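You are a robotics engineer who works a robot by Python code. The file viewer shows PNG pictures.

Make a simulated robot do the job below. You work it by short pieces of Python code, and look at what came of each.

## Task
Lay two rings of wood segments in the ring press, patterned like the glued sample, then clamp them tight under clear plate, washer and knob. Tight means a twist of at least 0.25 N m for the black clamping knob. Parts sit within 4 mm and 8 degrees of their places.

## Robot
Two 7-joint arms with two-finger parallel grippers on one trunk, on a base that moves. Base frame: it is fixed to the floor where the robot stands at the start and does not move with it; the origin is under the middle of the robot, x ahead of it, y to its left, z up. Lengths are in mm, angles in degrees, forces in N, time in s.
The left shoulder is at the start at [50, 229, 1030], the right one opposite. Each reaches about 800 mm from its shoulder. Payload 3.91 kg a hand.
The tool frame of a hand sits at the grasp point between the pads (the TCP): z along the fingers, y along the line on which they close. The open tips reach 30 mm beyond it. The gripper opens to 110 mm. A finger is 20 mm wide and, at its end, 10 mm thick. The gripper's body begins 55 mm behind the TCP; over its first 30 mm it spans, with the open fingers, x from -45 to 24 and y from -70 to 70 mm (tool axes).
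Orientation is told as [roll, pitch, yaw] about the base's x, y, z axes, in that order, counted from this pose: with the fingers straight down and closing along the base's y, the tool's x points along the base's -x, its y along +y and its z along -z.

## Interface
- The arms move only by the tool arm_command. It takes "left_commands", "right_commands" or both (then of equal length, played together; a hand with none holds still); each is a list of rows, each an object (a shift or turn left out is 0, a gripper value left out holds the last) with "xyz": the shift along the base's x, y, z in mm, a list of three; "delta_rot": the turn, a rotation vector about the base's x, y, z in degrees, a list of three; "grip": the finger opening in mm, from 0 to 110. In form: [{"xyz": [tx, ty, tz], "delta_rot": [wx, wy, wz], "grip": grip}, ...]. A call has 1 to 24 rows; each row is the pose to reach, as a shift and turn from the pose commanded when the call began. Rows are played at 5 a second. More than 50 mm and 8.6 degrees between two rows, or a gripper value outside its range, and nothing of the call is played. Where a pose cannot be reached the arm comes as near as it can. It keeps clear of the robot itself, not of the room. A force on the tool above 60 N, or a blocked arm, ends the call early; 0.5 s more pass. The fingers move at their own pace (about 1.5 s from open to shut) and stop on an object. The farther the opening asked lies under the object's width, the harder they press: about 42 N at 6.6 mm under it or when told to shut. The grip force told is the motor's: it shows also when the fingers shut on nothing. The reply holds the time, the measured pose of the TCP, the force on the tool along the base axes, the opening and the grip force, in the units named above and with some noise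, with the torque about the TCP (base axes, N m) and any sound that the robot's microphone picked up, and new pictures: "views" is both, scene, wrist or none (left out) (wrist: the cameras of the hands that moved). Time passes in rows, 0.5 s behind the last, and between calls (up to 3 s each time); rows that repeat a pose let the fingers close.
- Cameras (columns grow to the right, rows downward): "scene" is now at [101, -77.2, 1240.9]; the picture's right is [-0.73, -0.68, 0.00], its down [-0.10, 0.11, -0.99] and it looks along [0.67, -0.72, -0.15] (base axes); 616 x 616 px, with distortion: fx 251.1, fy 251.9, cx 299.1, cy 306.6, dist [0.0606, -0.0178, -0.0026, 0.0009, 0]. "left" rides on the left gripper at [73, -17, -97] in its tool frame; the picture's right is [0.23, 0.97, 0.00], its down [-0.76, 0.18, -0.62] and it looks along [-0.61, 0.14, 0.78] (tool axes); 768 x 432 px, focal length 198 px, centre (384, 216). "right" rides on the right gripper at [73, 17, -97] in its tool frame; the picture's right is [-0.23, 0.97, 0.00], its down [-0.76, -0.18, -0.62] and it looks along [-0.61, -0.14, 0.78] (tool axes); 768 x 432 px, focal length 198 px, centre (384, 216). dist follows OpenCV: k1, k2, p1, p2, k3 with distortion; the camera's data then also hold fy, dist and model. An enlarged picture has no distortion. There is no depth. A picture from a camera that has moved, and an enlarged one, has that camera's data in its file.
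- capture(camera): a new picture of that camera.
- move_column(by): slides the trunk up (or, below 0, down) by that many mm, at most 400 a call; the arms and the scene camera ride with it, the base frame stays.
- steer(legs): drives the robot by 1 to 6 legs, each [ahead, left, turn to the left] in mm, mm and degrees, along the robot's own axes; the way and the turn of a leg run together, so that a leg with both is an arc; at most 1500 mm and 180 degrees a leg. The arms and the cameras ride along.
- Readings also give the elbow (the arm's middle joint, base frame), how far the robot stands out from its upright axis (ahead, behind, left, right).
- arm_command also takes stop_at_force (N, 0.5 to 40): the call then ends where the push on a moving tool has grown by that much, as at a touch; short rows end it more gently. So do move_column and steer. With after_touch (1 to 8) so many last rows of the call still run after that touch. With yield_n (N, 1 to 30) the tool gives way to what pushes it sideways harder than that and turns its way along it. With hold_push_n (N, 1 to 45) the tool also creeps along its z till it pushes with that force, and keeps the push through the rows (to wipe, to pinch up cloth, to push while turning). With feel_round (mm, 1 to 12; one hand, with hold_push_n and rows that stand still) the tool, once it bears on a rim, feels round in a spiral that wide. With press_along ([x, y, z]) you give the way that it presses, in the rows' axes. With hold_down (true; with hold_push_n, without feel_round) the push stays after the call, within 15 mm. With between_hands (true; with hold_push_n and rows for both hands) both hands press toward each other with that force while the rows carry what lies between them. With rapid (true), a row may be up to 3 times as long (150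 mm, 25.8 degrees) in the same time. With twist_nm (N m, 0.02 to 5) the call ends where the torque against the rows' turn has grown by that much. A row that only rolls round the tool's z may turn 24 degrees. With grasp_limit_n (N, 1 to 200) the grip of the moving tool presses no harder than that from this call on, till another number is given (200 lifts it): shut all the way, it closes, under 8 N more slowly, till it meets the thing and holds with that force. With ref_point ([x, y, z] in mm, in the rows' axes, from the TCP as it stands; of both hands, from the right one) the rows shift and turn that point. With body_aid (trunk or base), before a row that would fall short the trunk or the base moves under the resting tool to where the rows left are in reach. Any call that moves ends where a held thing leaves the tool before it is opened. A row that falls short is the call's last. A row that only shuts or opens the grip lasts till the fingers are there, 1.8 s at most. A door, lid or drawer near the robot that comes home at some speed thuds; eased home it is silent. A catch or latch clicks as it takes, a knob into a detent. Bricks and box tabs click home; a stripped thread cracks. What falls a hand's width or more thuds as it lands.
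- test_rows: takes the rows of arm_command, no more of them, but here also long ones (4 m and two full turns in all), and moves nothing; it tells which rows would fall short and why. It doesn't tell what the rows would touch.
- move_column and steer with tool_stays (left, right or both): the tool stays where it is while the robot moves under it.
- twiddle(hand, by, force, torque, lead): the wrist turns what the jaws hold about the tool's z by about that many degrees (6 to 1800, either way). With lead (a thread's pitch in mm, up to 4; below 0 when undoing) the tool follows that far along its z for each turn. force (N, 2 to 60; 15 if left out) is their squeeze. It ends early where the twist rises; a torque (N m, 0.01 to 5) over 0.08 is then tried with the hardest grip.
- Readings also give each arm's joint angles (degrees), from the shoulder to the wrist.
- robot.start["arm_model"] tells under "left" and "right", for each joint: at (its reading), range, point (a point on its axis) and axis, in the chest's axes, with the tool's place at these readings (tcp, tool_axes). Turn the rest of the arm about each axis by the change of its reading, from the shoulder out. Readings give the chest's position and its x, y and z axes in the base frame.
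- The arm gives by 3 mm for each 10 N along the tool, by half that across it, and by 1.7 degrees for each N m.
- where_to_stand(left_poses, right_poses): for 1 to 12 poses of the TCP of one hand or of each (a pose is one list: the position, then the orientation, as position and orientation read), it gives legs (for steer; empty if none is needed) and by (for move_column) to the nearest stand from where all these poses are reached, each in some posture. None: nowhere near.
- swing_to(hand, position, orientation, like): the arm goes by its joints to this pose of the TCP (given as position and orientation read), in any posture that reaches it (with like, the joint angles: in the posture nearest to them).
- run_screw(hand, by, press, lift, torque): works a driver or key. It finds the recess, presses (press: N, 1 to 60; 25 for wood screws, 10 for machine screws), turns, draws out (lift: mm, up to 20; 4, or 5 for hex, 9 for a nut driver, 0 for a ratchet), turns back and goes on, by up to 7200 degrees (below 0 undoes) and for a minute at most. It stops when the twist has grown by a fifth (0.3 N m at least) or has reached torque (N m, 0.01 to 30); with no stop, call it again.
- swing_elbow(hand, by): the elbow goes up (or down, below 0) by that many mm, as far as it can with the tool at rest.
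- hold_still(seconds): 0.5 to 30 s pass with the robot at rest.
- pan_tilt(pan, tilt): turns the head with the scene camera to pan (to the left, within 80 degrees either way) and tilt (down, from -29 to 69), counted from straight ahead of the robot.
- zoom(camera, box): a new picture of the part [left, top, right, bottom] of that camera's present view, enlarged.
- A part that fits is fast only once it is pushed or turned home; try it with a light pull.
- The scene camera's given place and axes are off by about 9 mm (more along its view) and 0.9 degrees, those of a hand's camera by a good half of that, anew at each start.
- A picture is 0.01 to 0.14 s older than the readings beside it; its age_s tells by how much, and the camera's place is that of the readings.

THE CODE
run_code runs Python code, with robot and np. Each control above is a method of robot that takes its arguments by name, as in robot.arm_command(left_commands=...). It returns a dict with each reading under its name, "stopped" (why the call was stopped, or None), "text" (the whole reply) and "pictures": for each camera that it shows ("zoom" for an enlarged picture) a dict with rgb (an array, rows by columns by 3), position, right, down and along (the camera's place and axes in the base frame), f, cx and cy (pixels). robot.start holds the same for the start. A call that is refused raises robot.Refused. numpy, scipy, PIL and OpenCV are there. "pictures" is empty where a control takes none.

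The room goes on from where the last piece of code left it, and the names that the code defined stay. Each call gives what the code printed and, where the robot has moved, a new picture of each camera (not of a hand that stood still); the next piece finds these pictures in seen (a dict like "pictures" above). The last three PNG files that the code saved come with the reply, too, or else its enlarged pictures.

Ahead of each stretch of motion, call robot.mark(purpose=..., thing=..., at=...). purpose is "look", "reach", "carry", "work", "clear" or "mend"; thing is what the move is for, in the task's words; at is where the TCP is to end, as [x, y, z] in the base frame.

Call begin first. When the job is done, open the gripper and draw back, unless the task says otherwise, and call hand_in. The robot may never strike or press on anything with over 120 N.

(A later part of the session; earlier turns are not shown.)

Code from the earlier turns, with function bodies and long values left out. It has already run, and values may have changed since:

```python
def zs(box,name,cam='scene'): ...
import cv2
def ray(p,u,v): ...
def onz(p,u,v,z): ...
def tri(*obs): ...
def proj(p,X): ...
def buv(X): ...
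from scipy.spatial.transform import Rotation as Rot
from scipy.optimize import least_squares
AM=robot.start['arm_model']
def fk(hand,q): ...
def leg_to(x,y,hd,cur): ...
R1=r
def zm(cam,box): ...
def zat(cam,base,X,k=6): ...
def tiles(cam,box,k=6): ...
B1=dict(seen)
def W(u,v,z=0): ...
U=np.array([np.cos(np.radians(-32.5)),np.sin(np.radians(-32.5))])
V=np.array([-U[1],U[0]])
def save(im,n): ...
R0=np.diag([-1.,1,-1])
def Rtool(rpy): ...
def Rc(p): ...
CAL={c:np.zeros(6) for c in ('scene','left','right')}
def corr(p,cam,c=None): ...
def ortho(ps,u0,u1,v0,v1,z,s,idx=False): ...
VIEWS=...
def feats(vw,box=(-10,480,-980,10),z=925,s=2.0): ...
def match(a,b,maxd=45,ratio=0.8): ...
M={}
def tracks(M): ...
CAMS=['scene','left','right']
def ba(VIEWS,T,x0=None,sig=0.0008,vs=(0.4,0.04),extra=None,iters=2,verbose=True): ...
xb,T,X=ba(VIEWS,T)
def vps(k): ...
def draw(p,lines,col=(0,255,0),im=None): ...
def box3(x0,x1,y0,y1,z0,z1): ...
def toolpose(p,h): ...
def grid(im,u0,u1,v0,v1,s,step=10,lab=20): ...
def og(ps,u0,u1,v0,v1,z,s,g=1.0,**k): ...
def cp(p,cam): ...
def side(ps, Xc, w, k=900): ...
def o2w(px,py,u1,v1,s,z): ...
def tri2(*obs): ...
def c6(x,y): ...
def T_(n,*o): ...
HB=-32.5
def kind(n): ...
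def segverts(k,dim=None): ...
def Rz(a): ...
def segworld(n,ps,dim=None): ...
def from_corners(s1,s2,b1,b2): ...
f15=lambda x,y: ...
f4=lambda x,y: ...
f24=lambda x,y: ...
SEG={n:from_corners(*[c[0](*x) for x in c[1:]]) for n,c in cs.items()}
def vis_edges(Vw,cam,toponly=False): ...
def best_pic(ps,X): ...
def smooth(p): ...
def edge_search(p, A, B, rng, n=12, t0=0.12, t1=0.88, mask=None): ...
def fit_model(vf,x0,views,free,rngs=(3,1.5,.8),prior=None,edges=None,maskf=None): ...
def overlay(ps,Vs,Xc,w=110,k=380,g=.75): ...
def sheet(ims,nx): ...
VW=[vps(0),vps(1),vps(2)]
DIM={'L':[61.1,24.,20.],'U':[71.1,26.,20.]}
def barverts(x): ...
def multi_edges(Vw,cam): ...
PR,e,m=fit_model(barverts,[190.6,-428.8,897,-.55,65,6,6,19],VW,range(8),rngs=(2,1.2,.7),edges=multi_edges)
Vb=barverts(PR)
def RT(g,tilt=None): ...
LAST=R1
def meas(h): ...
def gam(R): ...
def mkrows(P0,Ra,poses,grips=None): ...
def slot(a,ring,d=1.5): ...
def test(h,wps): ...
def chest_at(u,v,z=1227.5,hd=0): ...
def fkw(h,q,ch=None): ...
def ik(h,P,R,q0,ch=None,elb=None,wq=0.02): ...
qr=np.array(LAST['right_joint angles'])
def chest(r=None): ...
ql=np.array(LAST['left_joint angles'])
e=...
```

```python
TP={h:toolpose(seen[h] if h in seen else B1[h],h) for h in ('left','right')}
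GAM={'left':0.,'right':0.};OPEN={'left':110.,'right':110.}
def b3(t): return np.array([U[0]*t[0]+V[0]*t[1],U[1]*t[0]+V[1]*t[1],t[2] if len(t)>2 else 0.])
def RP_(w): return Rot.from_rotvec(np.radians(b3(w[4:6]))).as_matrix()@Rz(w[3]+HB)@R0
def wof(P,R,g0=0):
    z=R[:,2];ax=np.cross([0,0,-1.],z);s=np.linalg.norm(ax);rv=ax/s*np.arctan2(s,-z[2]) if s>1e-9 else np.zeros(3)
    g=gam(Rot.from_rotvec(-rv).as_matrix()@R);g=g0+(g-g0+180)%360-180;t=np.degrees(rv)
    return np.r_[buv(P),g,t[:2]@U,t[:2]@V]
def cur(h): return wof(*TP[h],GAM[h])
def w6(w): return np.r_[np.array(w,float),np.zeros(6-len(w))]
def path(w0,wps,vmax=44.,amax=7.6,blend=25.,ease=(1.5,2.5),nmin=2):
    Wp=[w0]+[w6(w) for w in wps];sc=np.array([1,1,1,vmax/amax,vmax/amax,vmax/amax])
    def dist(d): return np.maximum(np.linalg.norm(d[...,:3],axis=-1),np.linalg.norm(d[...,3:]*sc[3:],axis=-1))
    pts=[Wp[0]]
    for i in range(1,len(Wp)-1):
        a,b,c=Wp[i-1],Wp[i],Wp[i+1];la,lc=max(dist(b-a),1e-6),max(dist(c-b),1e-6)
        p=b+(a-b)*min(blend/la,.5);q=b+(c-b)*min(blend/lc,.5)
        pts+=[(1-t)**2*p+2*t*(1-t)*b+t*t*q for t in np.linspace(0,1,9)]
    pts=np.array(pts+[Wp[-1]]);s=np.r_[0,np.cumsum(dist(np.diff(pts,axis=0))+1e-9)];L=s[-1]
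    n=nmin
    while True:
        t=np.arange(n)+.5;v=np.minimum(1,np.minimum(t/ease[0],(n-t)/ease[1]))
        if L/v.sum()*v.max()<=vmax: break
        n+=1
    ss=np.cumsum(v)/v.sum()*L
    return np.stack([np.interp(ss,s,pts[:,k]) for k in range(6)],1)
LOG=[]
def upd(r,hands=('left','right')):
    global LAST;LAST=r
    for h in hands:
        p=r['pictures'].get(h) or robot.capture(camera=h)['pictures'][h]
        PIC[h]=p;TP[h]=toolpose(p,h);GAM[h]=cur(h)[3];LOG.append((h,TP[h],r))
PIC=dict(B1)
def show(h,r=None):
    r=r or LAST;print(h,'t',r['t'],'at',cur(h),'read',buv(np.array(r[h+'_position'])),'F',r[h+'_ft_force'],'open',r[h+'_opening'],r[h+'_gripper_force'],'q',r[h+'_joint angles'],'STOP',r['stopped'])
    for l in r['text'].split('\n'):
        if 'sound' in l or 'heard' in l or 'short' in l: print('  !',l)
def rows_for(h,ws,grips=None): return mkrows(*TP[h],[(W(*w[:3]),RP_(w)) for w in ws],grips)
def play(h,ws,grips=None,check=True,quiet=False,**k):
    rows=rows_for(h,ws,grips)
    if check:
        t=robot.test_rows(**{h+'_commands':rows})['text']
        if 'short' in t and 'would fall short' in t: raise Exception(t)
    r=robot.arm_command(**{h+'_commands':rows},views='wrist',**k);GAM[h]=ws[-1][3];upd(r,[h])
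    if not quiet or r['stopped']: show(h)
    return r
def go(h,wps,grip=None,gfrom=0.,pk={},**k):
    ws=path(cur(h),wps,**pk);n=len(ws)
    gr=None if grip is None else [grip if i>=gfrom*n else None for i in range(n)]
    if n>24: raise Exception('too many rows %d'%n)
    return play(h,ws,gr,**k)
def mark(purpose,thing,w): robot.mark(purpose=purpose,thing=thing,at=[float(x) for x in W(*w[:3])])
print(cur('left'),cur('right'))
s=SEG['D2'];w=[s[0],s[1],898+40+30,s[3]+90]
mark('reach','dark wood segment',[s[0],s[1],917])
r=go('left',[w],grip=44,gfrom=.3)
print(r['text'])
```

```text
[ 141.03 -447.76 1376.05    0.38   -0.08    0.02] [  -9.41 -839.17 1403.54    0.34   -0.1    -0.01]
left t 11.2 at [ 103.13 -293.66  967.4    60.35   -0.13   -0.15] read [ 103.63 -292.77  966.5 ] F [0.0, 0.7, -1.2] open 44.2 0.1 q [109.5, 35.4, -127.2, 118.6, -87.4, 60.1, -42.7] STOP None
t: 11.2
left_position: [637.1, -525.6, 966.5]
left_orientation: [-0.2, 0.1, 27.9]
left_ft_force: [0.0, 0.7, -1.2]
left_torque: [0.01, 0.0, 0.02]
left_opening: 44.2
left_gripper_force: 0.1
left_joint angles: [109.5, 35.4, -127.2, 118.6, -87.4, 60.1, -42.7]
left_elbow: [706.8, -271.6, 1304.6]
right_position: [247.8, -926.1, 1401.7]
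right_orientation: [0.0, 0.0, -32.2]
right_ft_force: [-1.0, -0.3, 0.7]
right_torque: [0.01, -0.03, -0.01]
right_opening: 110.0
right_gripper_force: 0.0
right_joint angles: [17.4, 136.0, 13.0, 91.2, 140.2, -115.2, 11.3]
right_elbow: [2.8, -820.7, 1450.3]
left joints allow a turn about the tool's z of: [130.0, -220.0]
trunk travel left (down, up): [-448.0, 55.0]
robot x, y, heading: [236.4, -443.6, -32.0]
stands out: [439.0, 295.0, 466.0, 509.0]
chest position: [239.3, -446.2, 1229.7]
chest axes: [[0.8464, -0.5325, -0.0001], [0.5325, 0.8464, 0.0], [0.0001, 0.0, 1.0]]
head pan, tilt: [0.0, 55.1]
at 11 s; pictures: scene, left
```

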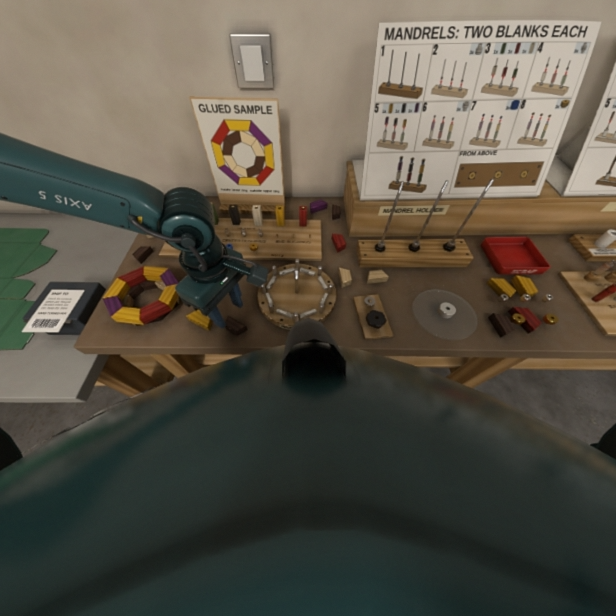

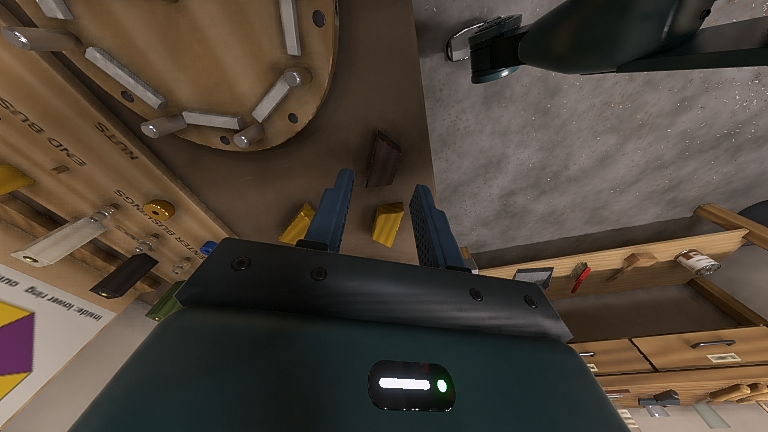

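```python
NV=dict(cam='left',ps=tiles('left',[0,0,470,290],3));VIEWS.append(NV)
ps=[corr(p,'left') for p in NV['ps']]
x,e,m=fit_model(lambda x:segworld('D2',x),SEG['D2'],[ps],[0,1,3]);print(SEG['D2'],x,e,m)
x2,e,m=fit_model(barverts,PR,[ps],[0,1,2,3],rngs=(3,1.5,.7),edges=multi_edges);print(PR,x2,e,m)
Vb=barverts(PR)
save(np.hstack([overlay(ps,[segworld('D2',SEG['D2'])],W(*x[:3]),110,700),overlay(ps,[Vb[8*k:8*k+8] for k in range(8)],W(165,-365,900),130,700)]),'a.png')
P,Rt=TP['left']
GB=box3(-45,24,-70,70,-85,-55)
a=corr(zat('scene',seen['scene'],P+[0,0,70],4),'scene');b=corr(zat('right',B1['right'],P+[0,0,70],5),'right')
ia=draw(a,[P+l@Rt.T for l in GB]);ib=draw(b,[P+l@Rt.T for l in GB])
save(np.hstack([ia,cv2.resize(ib,(1095,616))]),'b.png')
```

```text
[ 102.94 -293.66  897.76  -29.48] [ 103.4  -293.11  897.76  -33.48] 0.004263438014464277 6
[ 190.42 -428.85  897.67   -0.67   64.07    5.94    6.24   19.01] [ 190.81 -427.86  899.35   -0.7    64.07    5.94    6.24   19.01] 0.041074597388712296 132
at 11 s; pictures: a.png, b.png
```

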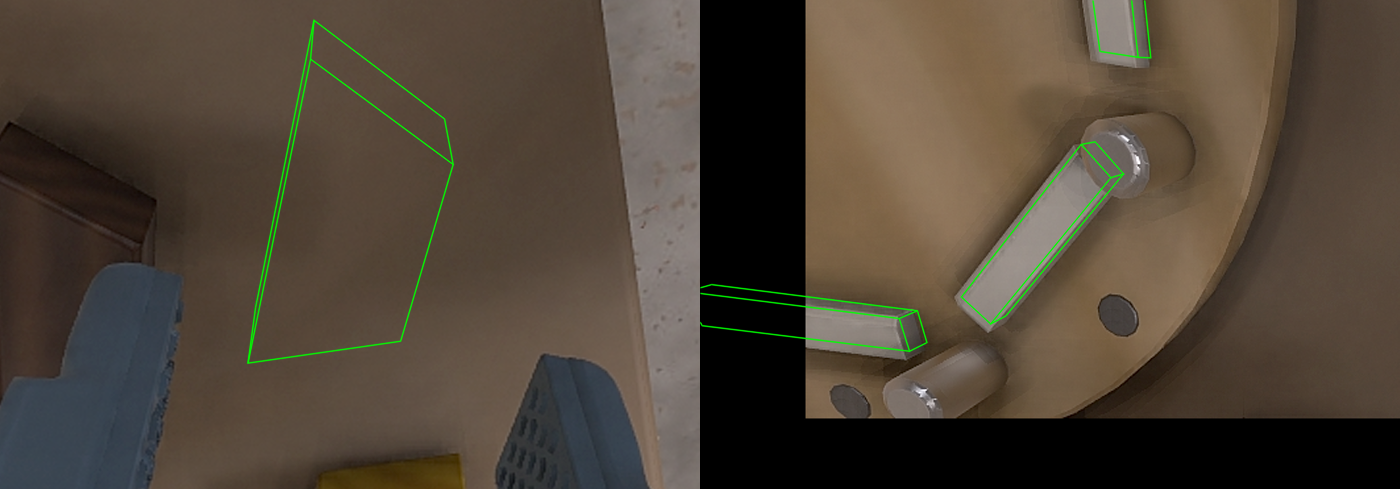

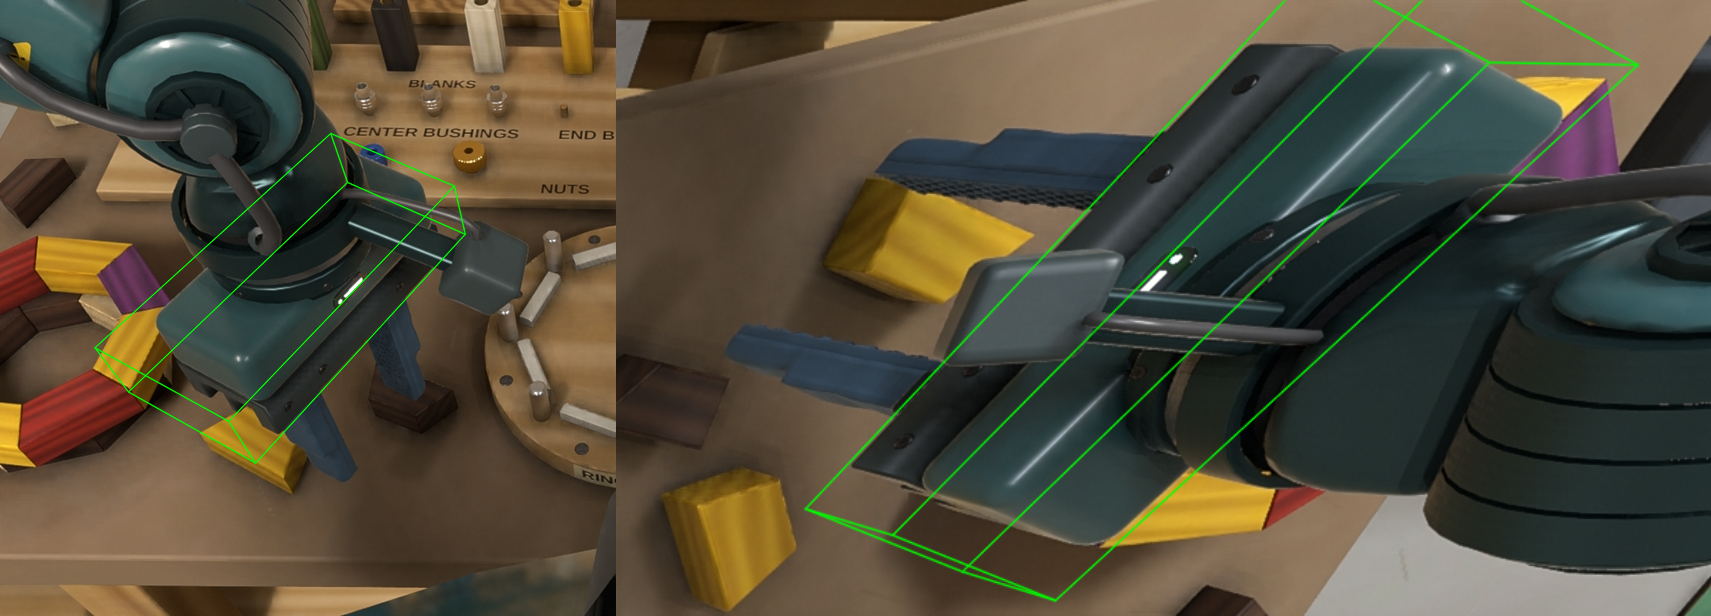

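```python
c1=robot.capture(camera='left');c2=robot.capture(camera='scene');print(c1['text'])
a=np.hstack([PIC['left']['rgb'],seen['left']['rgb']]);b=np.hstack([c1['pictures']['left']['rgb'],zm('left',[256,90,512,234])['rgb']])
save(np.vstack([a,b]),'a.png')
f=lambda im:cv2.resize(im[260:370,170:280],None,fx=5,fy=5,interpolation=cv2.INTER_CUBIC)
save(np.hstack([f(B1['scene']['rgb']),f(seen['scene']['rgb']),f(c2['pictures']['scene']['rgb'])]),'b.png')
save(sheet([cv2.resize(p['rgb'],(512,288)) for p in NV['ps']],3),'c.png')
```

```text
taken
at 11 s; pictures: a.png, b.png, c.png
```

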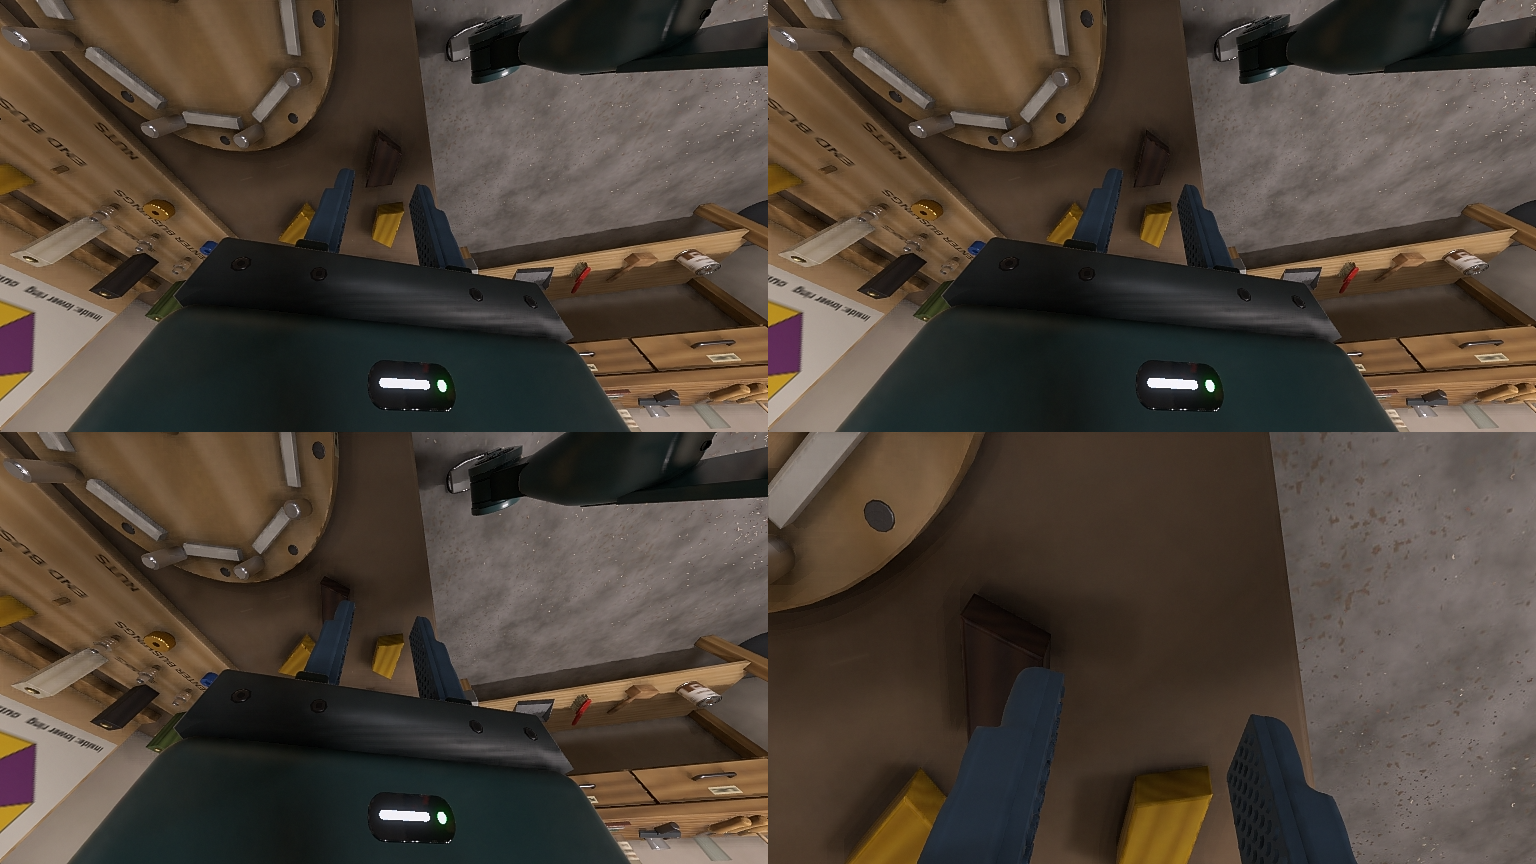

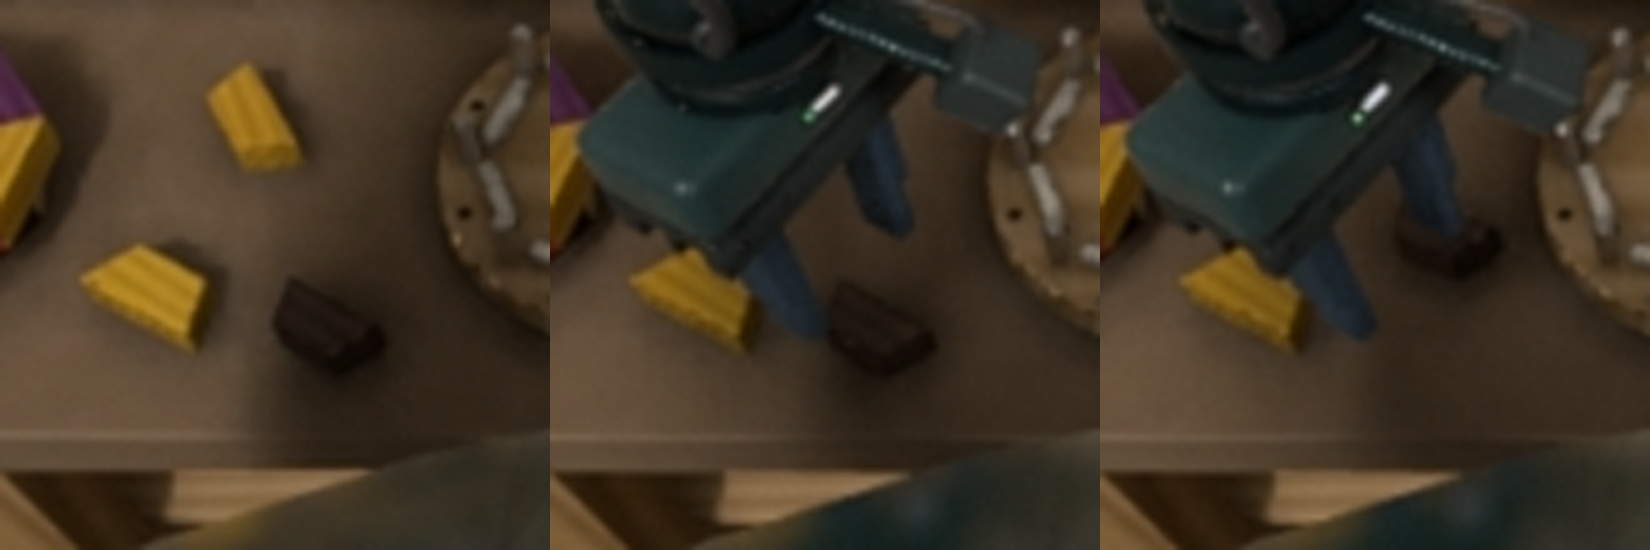

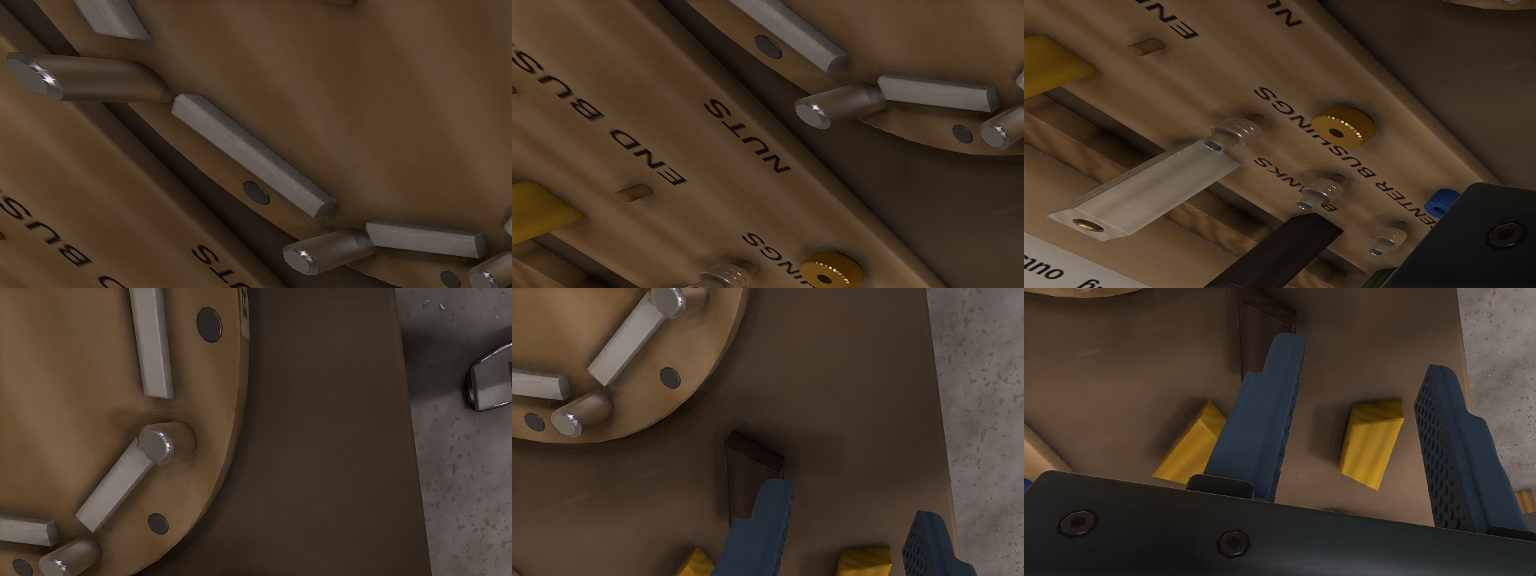

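```python
print(toolpose(PIC['left'],'left')[0],toolpose(c1['pictures']['left'],'left')[0],toolpose(NV['ps'][0],'left')[0],toolpose(NV['ps'][-1],'left')[0])
print({k:v for k,v in c1.items() if k not in('pictures',)})
TP['left']=toolpose(NV['ps'][0],'left');print(cur('left'))
feats(NV)
for i in range(3): M[i,6]=match(VIEWS[i],NV,maxd=15);print(len(M[i,6]))
T=tracks({k:v for k,v in M.items() if len(v)>15})
xb,T,X=ba(VIEWS,T,x0=xb,sig=0.0005)
for k,c in enumerate(CAMS): CAL[c]=xb[6*k:6*k+6].copy()
print(xb[18:].reshape(-1,6))
sz=corr(zat('scene',seen['scene'],W(140,-290,890),6),'scene')
ps=[corr(p,'left') for p in NV['ps']]
save(np.hstack([og([sz],90,190,-340,-240,899,7,.6),og(ps,90,190,-340,-240,899,7,.6)]),'a.png')
```

```text
[ 636.2  -526.08  967.4 ] [ 636.22 -526.17  967.92] [ 636.22 -526.17  967.92] [ 636.22 -526.17  967.92]
{'stopped': None, 'text': 'taken', 'taken': ''}
[ 103.2  -293.72  967.92   60.29   -0.12   -0.19]
19
8
0
1008 med mrad 0.10385106705961297
925 med mrad 0.08895422530354061
924 med mrad 0.089136606461224
scene [-3.23  4.64 -6.61 -0.15 -0.14  0.34] +- [1.25 1.52 1.2  0.11 0.1  0.09]
left [ 0.31  0.01 -2.62 -0.5   0.48 -0.18] +- [0.95 1.39 1.32 0.09 0.07 0.05]
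right [-3.41  1.9  -8.37 -0.15  0.    0.23] +- [1.12 1.37 1.37 0.09 0.07 0.06]
[[-0.18 -0.59  0.46 -0.    0.05  0.02]
 [ 0.02  0.07 -0.09  0.    0.01 -0.01]
 [ 0.02 -0.04 -0.15  0.01 -0.01 -0.  ]
 [ 0.09  0.72 -0.56 -0.   -0.05 -0.01]
 [-0.12  0.06 -0.05 -0.01 -0.01  0.01]
 [-0.08  0.08  0.06 -0.01  0.01  0.01]
 [ 0.1  -0.13  0.12  0.    0.01 -0.  ]]
at 11 s; pictures: a.png
```

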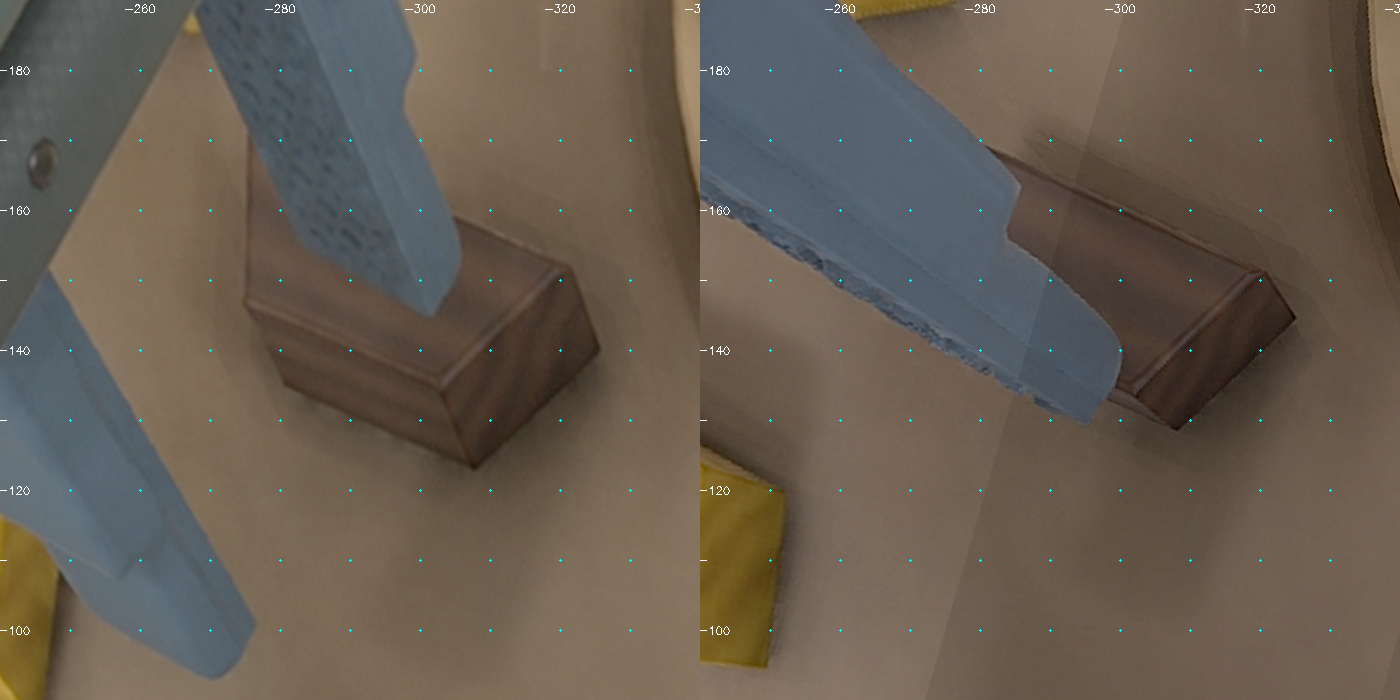

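```python
def edge_obs(Vw,ps,rng,edges=multi_edges,maskf=None,skip=None):
    obs=[]
    for (a,b),k in edges(Vw,ps[0]['position']):
        if skip and skip(a,b): continue
        p=best_pic(ps,Vw[[a,b]])if ((Vw[[a,b]]-ps[0]['position'])@ps[0]['along']).min()>20 else None
        if p is None: continue
        L=np.linalg.norm(Vw[a]-Vw[b]);o=edge_search(p,Vw[a],Vw[b],rng,n=max(2,int(L/8)),mask=maskf(p) if maskf else None)
        for t,q,nn,w,sc in o:
            d=ray(p,*q)[1]@Rc(p);obs.append((a,b,t,*d,w))
    return np.array(obs).reshape(-1,7)
def vpose(k,x):
    vw=VIEWS[k];c=x[6*CAMS.index(vw['cam']):][:6]+x[18+6*k:][:6]
    return vw['R']@Rot.from_rotvec(np.radians(c[3:])).as_matrix(),vw['t']+vw['R']@c[:3]
def edge_res(Vw,ob,R,t):
    a=Vw[ob[:,0].astype(int)]-t;b=Vw[ob[:,1].astype(int)]-t;n=np.cross(a,b);n/=np.linalg.norm(n,axis=1)[:,None]
    return np.einsum('ni,ni->n',n,ob[:,3:6]@R.T)
EXTRA=[]   # (view index or None, function of (x,y)) further constraints
def ba2(xb,PR,T,EO,sig=0.0004,vs=(0.25,0.025)):
    nv=len(VIEWS);nx=18+6*nv
    vi=np.array([v for g in T for v,_ in g]);ti=np.array([k for k,g in enumerate(T) for _ in g]);d=np.array([VIEWS[v]['d'][a] for g in T for v,a in g]);n=len(T)
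    pri=np.concatenate([[6,6,8,.6,.6,.6],[3,3,4,.35,.35,.35]*2]+[[vs[0]]*3+[vs[1]]*3 if VIEWS[k]['cam']!='scene' else [1]*3+[.1]*3 for k in range(nv)])
    def rob(e): 
        n_=np.abs(e)+1e-9 if e.ndim==1 else np.linalg.norm(e,axis=1,keepdims=True)+1e-9
        return (e*np.sqrt(np.log1p(n_**2))/n_).ravel()
    def res(z):
        x=z[:nx];y=z[nx:];P=[vpose(k,x) for k in range(nv)];Rs=np.array([p[0] for p in P]);ts=np.array([p[1] for p in P])
        dw=np.einsum('nij,nj->ni',Rs[vi],d);o=ts[vi];Mx=np.eye(3)-dw[:,:,None]*dw[:,None,:];w=np.ones(len(vi))
        for it in range(2):
            A=np.zeros((n,3,3));b=np.zeros((n,3));np.add.at(A,ti,Mx*w[:,None,None]);np.add.at(b,ti,np.einsum('nij,nj->ni',Mx,o)*w[:,None])
            X=np.linalg.solve(A,b[...,None])[...,0];rr=np.linalg.norm(X[ti]-o,axis=1);w=(300/rr)**2
        r=[rob(np.cross((X[ti]-o)/rr[:,None],dw)/sig),x/pri];Vw=barverts(y)
        for k,ob in EO.items():
            dist=np.linalg.norm(ts[k]-Vw.mean(0));r.append(rob(edge_res(Vw,ob,Rs[k],ts[k])*dist/.3)*ob[:,6]*0.7)
        r+=[f(x) for f in EXTRA]
        return np.concatenate(r)
    z=np.zeros(nx+8);z[:len(xb)]=xb;z[nx:]=PR
    so=least_squares(res,z,x_scale=np.r_[pri,np.ones(8)],max_nfev=15);z=so.x;sd=np.sqrt(np.diag(np.linalg.inv(so.jac.T@so.jac)))
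    for k,c in enumerate(CAMS): print(c,z[6*k:6*k+6],'+-',sd[6*k:6*k+6]);CAL[c]=z[6*k:6*k+6].copy()
    print('press',z[nx:],sd[nx:]);return z[:nx],z[nx:]
EO={}
def addbars(k,rng=1.0,refit=True):
    ps=vps(k) if len(xb)>=18+6*k+6 else [corr(p,VIEWS[k]['cam']) for p in VIEWS[k]['ps']]
    y=fit_model(barverts,PR,[ps],[0,1,2,3],rngs=(2.5,1.2),edges=multi_edges,prior=[3,3,2,1])[0] if refit else PR
    EO[k]=edge_obs(barverts(y),ps,rng,skip=lambda a,b:a%8>=4);print(k,y[:4],len(EO[k]))
for k in (0,1,2,3,4,6): addbars(k)
xb,PR=ba2(xb,PR,T,EO);print(xb[18:].reshape(-1,6))
sz=corr(zat('scene',seen['scene'],W(140,-290,890),6),'scene');ps=vps(6)
x,e,m=fit_model(lambda x:segworld('D2',x[:4],x[4:]),np.r_[from_corners((172,-275.5),(151.5,-321),(147,-275),(134.5,-303)),DIM['L']],[[sz],ps],[0,1,2,3,6],prior=[3,3,2,5,2]);print(x,e,m);SEG['D2']=x[:4]
save(np.hstack([overlay(v,[segworld('D2',x[:4],x[4:])],W(*x[:3]),90,700,.6) for v in ([sz],ps)]),'a.png')
```

```text
0 [ 191.21 -427.56  898.15   -0.59] 107
1 [ 191.28 -427.52  897.69   -0.6 ] 63
2 [ 191.14 -427.32  897.99   -0.62] 88
3 [ 189.13 -427.55  898.97   -0.62] 92
4 [ 191.17 -428.42  897.92   -0.77] 39
6 [ 189.84 -427.4   899.36   -0.68] 55
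scene [-2.63  4.69 -6.34 -0.16 -0.18  0.36] +- [0.97 1.39 1.09 0.09 0.08 0.08]
left [-0.37 -0.44 -2.45 -0.53  0.53 -0.19] +- [0.63 1.11 1.2  0.06 0.04 0.03]
right [-4.22  1.91 -7.89 -0.14  0.05  0.24] +- [0.78 1.12 1.23 0.06 0.04 0.04]
press [ 191.06 -427.62 1510.8    -0.6    63.82    6.35 -606.6    19.02] [  0.67   0.66 296.83   0.06   0.13   0.13 296.76   0.06]
[[ 0.01 -0.46  0.43  0.01  0.02  0.01]
 [ 0.06  0.1  -0.14 -0.    0.01  0.  ]
 [ 0.   -0.06 -0.04  0.01 -0.   -0.  ]
 [-0.08  0.59 -0.53 -0.02 -0.03  0.  ]
 [-0.15  0.09 -0.11 -0.   -0.02 -0.01]
 [-0.03  0.07  0.01 -0.01  0.    0.  ]
 [ 0.09 -0.19  0.24  0.    0.01  0.  ]]
[ 149.71 -294.45  901.18  -24.67   61.1    24.     17.92] 0.15258979997703398 105
at 11 s; pictures: a.png
```

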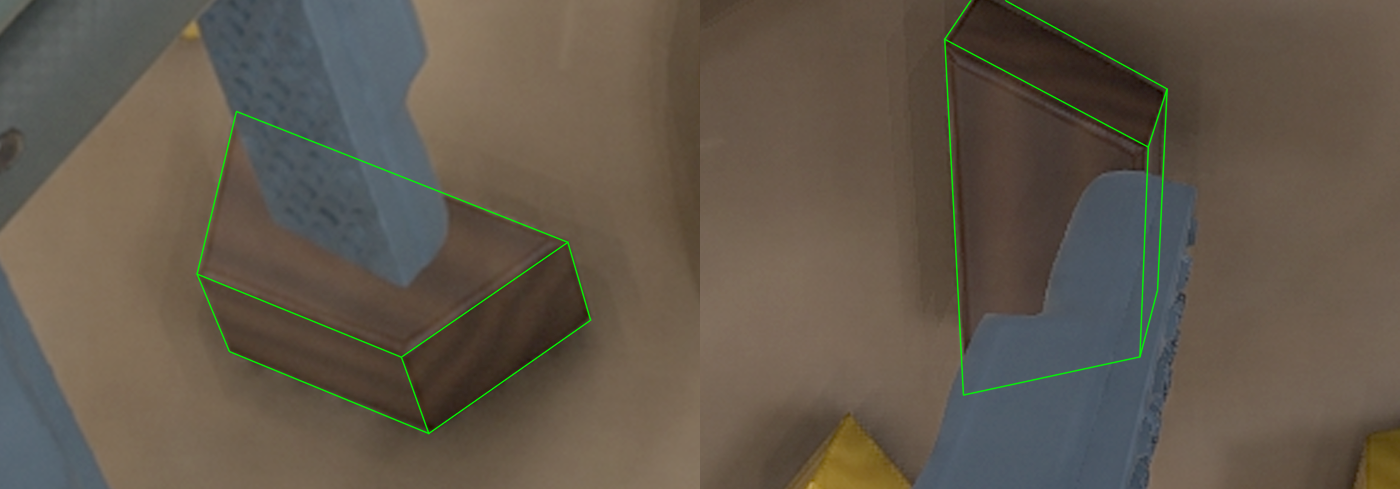

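```python
PR[2]=PR[2]+PR[6]-6;PR[6]=6;print(PR)
import inspect
def ba3():
    global xb,PR
    xb,PR=ba2(xb,PR,T,EO);PR[2]=PR[2]+PR[6]-6;PR[6]=6;print(PR)
def upd(r,hands=('left','right')):
    global LAST;LAST=r
    for h in hands:
        p=robot.capture(camera=h)['pictures'][h]
        PIC[h]=p;TP[h]=toolpose(p,h);GAM[h]=cur(h)[3];LOG.append((h,TP[h],{k:v for k,v in r.items() if k!='pictures'}))
def play(h,ws,grips=None,check=True,quiet=False,**k):
    rows=rows_for(h,ws,grips)
    if check:
        t=robot.test_rows(**{h+'_commands':rows})['text']
        if 'would fall short' in t: raise Exception(t)
    r=robot.arm_command(**{h+'_commands':rows},**k);GAM[h]=ws[-1][3];upd(r,[h])
    if not quiet or r['stopped']: show(h)
    return r
def zbox(h,Xs,pad=8,kmax=6):
    q=proj(corr(PIC[h],h),Xs);lo=q.min(0)-pad;hi=q.max(0)+pad;c=(lo+hi)/2
    w=min(max(hi[0]-lo[0],(hi[1]-lo[1])*768/432,768/kmax),768);hh=w*432/768
    x=min(max(c[0]-w/2,0),768-w);y=min(max(c[1]-hh/2,0),432-hh)
    return zm(h,[x,y,x+w,y+hh])
def bodymask(h,p,op=None):
    # pixels hidden by the fingers and the gripper's body (p: corrected picture)
    op=LAST[h+'_opening'] if op is None else op
    P,Rt=p['tool'];m=np.zeros(p['rgb'].shape[:2],np.uint8)
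    for sg in (-1,1):
        for b in ((-10.6,10.6,sg*(op/2-.6),sg*(op/2+10.5),0,30.5),(-11,11,sg*(op/2-.6),sg*(op/2+16),-60,1)):
            q=proj(p,P+np.vstack(box3(*b))@Rt.T);cv2.fillConvexPoly(m,cv2.convexHull(np.round(q).astype(np.int32)),1)
    q=proj(p,P+np.vstack(box3(-24,24,-66,66,-70,-58))@Rt.T);cv2.fillConvexPoly(m,cv2.convexHull(np.round(np.clip(q,-3e4,3e4)).astype(np.int32)),1)
    return m
def hc(h,raw):
    p=corr(raw,h);p['tool']=toolpose(raw,h);p['raw']=raw;p['mask']=bodymask(h,p);return p
mk=lambda p:p.get('mask')
ZS=899.
def look_seg(h,n,free=(0,1,3),rngs=(3,1.5,.8)):
    x0=SEG[n].copy();x0[2]=ZS
    p=hc(h,zbox(h,segworld(n,x0),pad=14))
    x,e,m=fit_model(lambda x:segworld(n,x),x0,[[p]],free,rngs=rngs,maskf=mk)
    print(n,'was',SEG[n],'now',x,'err',round(e,2),m);SEG[n]=x
    im=(255*(p['rgb']/255.)**.7).astype(np.uint8);Vw=segworld(n,x)
    return p,draw(p,[Vw[list(e)] for e,_ in vis_edges(Vw,p['position'])],im=im)
s=SEG['D2'];mark('reach','dark wood segment',[s[0],s[1],918])
r=go('left',[[s[0],s[1],899+22+30,s[3]+90]])
p,im=look_seg('left','D2');save(im,'a.png')
print(fit_model(lambda x:segworld('D2',x[:4],x[4:]),np.r_[SEG['D2'],DIM['L']],[[p],[sz]],[0,1,2,3,4,5,6],prior=[3,3,2,5,2,2,2],maskf=mk))
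```

```text
[ 191.06 -427.62  898.19   -0.6    63.82    6.35    6.     19.02]
left t 12.4 at [ 149.62 -295.67  951.65   65.34    0.49    0.31] read [ 150.38 -295.24  951.4 ] F [0.0, 0.0, 0.5] open 44.2 0.0 q [105.3, 31.9, -125.8, 106.7, -84.3, 60.6, -45.8] STOP None
D2 was [ 149.71 -294.45  901.18  -24.67] now [ 152.71 -294.05  899.    -22.18] err 0.05 37
(array([ 153.27, -293.07,  895.97,  -22.51,   61.09,   23.53,   18.85]), 0.07441219819897926, 111)
at 12 s; pictures: scene, left, a.png
```

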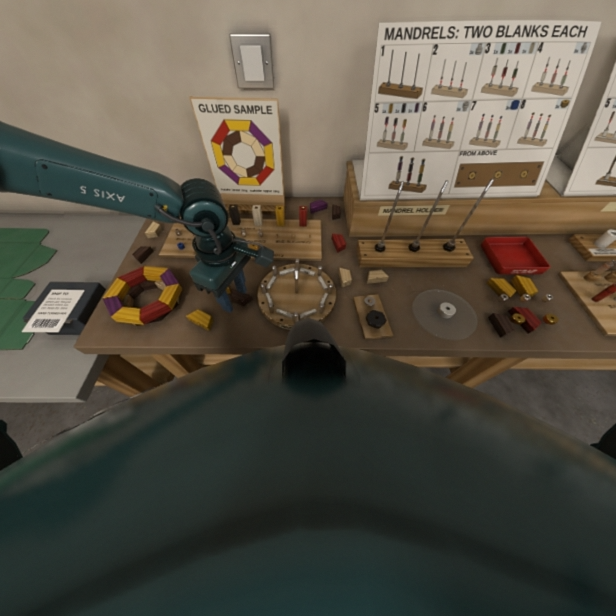

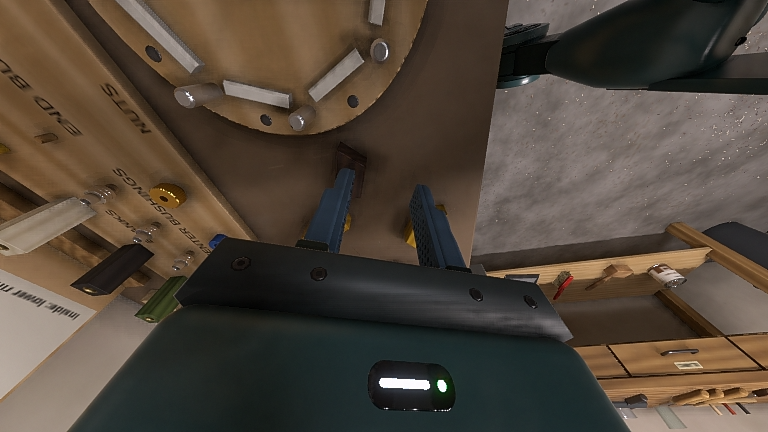

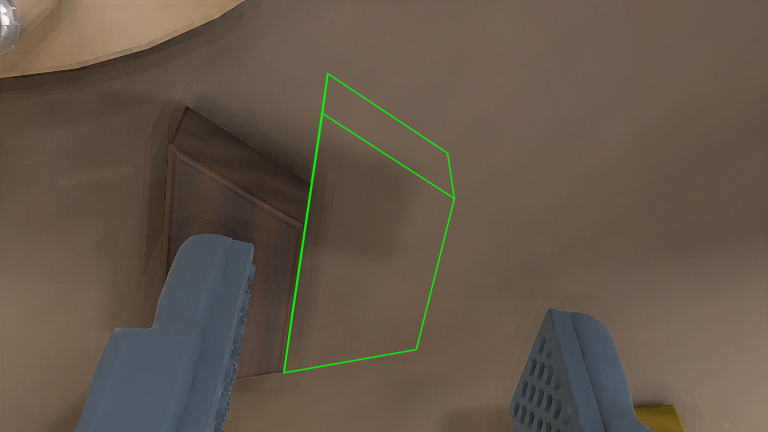

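```python
SEG['D2']=np.array([175,-303,899,-22.])
p,im1=look_seg('left','D2',rngs=(6,3,1.5,.8))
r=robot.hold_still(seconds=1.0);upd(r,['left']);show('left')
p,im2=look_seg('left','D2',rngs=(4,1.5,.8));save(np.hstack([im1,im2]),'a.png')
```

```text
D2 was [ 175. -303.  899.  -22.] now [ 175.63 -301.32  899.    -22.58] err 0.04 36
left t 13.4 at [ 149.46 -295.48  951.75   65.34    0.48    0.25] read [ 150.22 -294.98  951.5 ] F [0.1, 0.5, -0.1] open 44.2 0.1 q [105.3, 32.0, -125.8, 106.8, -84.4, 60.6, -45.7] STOP None
D2 was [ 175.63 -301.32  899.    -22.58] now [ 175.62 -301.41  899.    -22.56] err 0.03 38
at 13 s; pictures: scene, a.png
```

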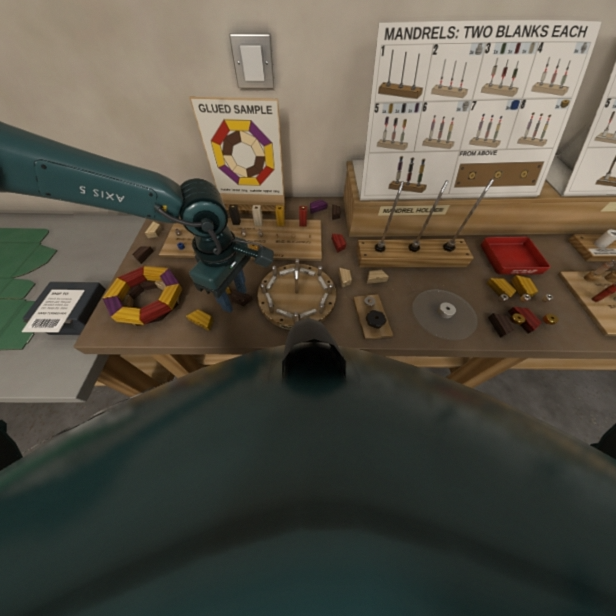

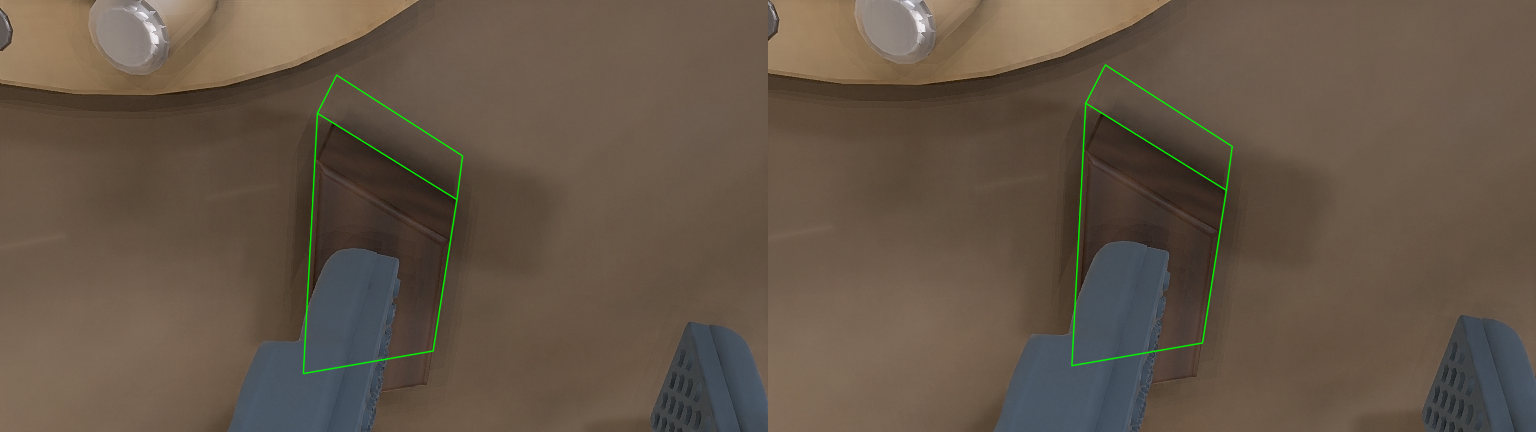

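```python
def score_poses(p,Vs):
    im=smooth(p);gy,gx=np.gradient(im,axis=(0,1));H,Wd=im.shape[:2];mask=p.get('mask');out=[]
    ts=np.linspace(.08,.92,14)[:,None]
    E=vis_edges(Vs[len(Vs)//2],p['position'])
    Vs=np.array(Vs);tot=np.zeros(len(Vs));cnt=np.zeros(len(Vs))
    for (a,b),k in E:
        X=Vs[:,None,a]+(Vs[:,None,b]-Vs[:,None,a])*ts[None];q=proj(p,X.reshape(-1,3)).reshape(len(Vs),-1,2)
        d=q[:,-1]-q[:,0];L=np.linalg.norm(d,axis=1);n=np.stack([-d[:,1],d[:,0]],1)/L[:,None]
        xi=np.clip(q[...,0].astype(int),0,Wd-1);yi=np.clip(q[...,1].astype(int),0,H-1)
        ok=(q[...,0]>0)&(q[...,0]<Wd)&(q[...,1]>0)&(q[...,1]<H)
        if mask is not None: ok&=mask[yi,xi]==0
        g=np.linalg.norm(gx[yi,xi]*n[:,None,0:1]+gy[yi,xi]*n[:,None,1:2],axis=2)
        tot+=(np.minimum(g,.25)*ok).mean(1)*L
    return tot
def coarse(p,vf,x0,idx,rng,step):
    gs=np.stack(np.meshgrid(*[np.arange(-r,r+1e-6,s) for r,s in zip(rng,step)],indexing='ij'),-1).reshape(-1,len(idx))
    xs=np.tile(np.array(x0,float),(len(gs),1));xs[:,idx]+=gs
    pp=dict(p);k=0.5;pp['rgb']=cv2.resize(p['rgb'],None,fx=k,fy=k,interpolation=cv2.INTER_AREA);pp['f']=p['f']*k;pp['cx']=p['cx']*k;pp['cy']=p['cy']*k
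    if p.get('mask') is not None: pp['mask']=p['mask'][::2,::2]
    sc=score_poses(pp,[vf(x) for x in xs]);return xs[np.argmax(sc)]
def pic_over(p,Vs,g=.7):
    im=(255*(p['rgb']/255.)**g).astype(np.uint8)
    for Vw in Vs: im=draw(p,[Vw[list(e)] for e,_ in vis_edges(Vw,p['position'])],im=im)
    return im
def look_seg(h,n,free=(0,1,3),wide=5):
    x0=SEG[n].copy();x0[2]=ZS;vf=lambda x:segworld(n,x)
    p=hc(h,zbox(h,vf(x0),pad=14))
    x1=coarse(p,vf,x0,[0,1,3],[wide,wide,3],[.7,.7,1.5])
    x,e,m=fit_model(vf,x1,[[p]],free,rngs=(1.5,.8),maskf=mk)
    print(n,'was',SEG[n],'now',x,'err',round(e,2),m);SEG[n]=x
    return p,pic_over(p,[vf(x)])
p,im=look_seg('left','D2',wide=12);save(im,'a.png')
sz=corr(zat('scene',seen['scene'],W(175,-295,890),6),'scene',CAL['scene']+xb[18:24])
x,e,m=fit_model(lambda x:segworld('D2',x[:4],x[4:]),np.r_[SEG['D2'],DIM['L']],[[p],[sz]],[0,1,2,3,4,5,6],prior=[3,3,2,5,2,2,2],maskf=mk,rngs=(1.5,.8));print(x,e,m)
save(overlay([sz],[segworld('D2',x[:4],x[4:])],W(*x[:3]),110,700),'b.png')
```

```text
D2 was [ 175.62 -301.41  899.    -22.56] now [ 178.7  -293.99  899.    -22.54] err 0.04 45
[ 178.02 -295.16  901.32  -22.5    60.47   23.53   18.56] 0.06351493010362168 110
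at 13 s; pictures: a.png, b.png
```

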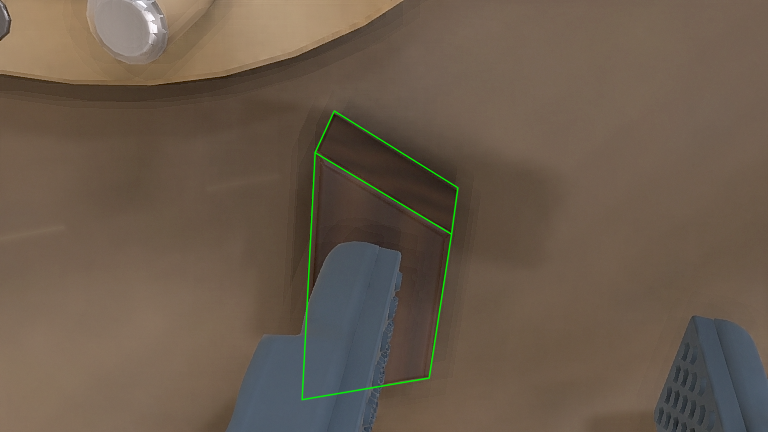

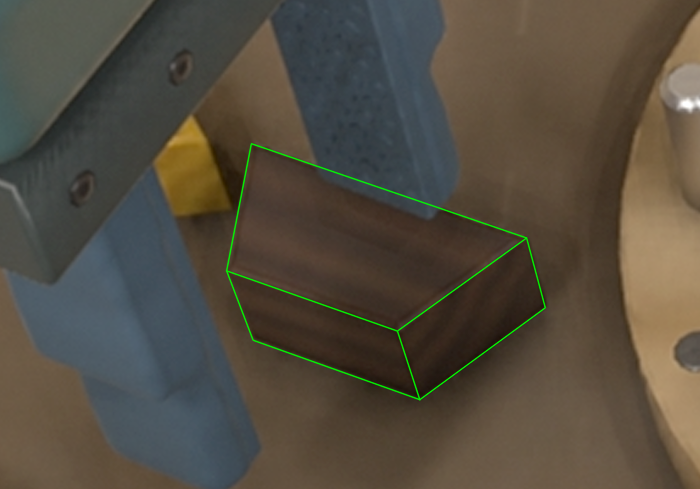

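```python
s=SEG['D2'];g=s[3]+90;ZG=920.
mark('reach','dark wood segment',[s[0],s[1],ZG])
ws=path(cur('left'),[[s[0],s[1],945,g],[s[0],s[1],ZG,g]],vmax=22,blend=12,ease=(1,2.5));print(ws)
ws=np.vstack([ws,ws[-1:]]);r=play('left',ws,[None]*(len(ws)-1)+[0],grasp_limit_n=15)
def inhand_vf(h,n,tool):
    P,Rt=tool
    def vf(x):  # x: tool-frame x,y,z of the top middle, yaw of outward normal, two tilts
        Rl=Rot.from_rotvec(np.radians([x[4],x[5],0])).as_matrix()@Rz(x[3])@np.diag([1,-1,-1.])
        return P+(x[:3]+segverts(kind(n))@Rl.T)@Rt.T
    return vf
def to_hand(h,n):
    P,Rt=TP[h];s=SEG[n];c=Rt.T@(W(*s[:3])-P);o=Rt.T@Rz(s[3]+HB)[:,0];return np.r_[c,np.degrees(np.arctan2(o[1],o[0])),0,0]
HOLD={}
def look_hand(h,n,x0=None,free=(0,1,2,3),wide=2.1,prior=(3,3,1,3)):
    x0=HOLD[h] if x0 is None else x0
    p=hc(h,zbox(h,inhand_vf(h,n,TP[h])(x0),pad=10));vf=inhand_vf(h,n,p['tool'])
    x1=coarse(p,vf,x0,[0,1,3],[wide,wide,2],[.5,.5,1]) if wide else x0
    x,e,m=fit_model(vf,x1,[[p]],free,rngs=(1.2,.6),maskf=mk,prior=prior)
    print(n,'in hand was',x0,'now',x,'err',round(e,2),m);HOLD[h]=x
    return p,pic_over(p,[vf(x)])
p,im=look_hand('left','D2',to_hand('left','D2'));save(cv2.resize(im,None,fx=2,fy=2),'a.png')
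```

```text
[[ 157.07 -295.1   950.     65.89    0.36    0.19]
 [ 172.08 -294.33  945.79   66.98    0.11    0.06]
 [ 178.7  -293.99  932.52   67.46    0.      0.  ]
 [ 178.7  -293.99  923.13   67.46    0.      0.  ]
 [ 178.7  -293.99  920.     67.46    0.      0.  ]]
left t 16.6 at [ 180.2  -294.01  919.46   67.36   -0.53   -0.22] read [ 178.54 -292.35  919.8 ] F [0.4, 0.8, -0.1] open 23.4 12.3 q [99.8, 29.9, -125.7, 98.3, -85.1, 58.0, -48.6] STOP None
D2 in hand was [  0.41   1.53  20.46 -90.1    0.     0.  ] now [ -1.11   1.99  22.92 -90.75   0.     0.  ] err 0.06 45
at 17 s; pictures: scene, left, a.png
```

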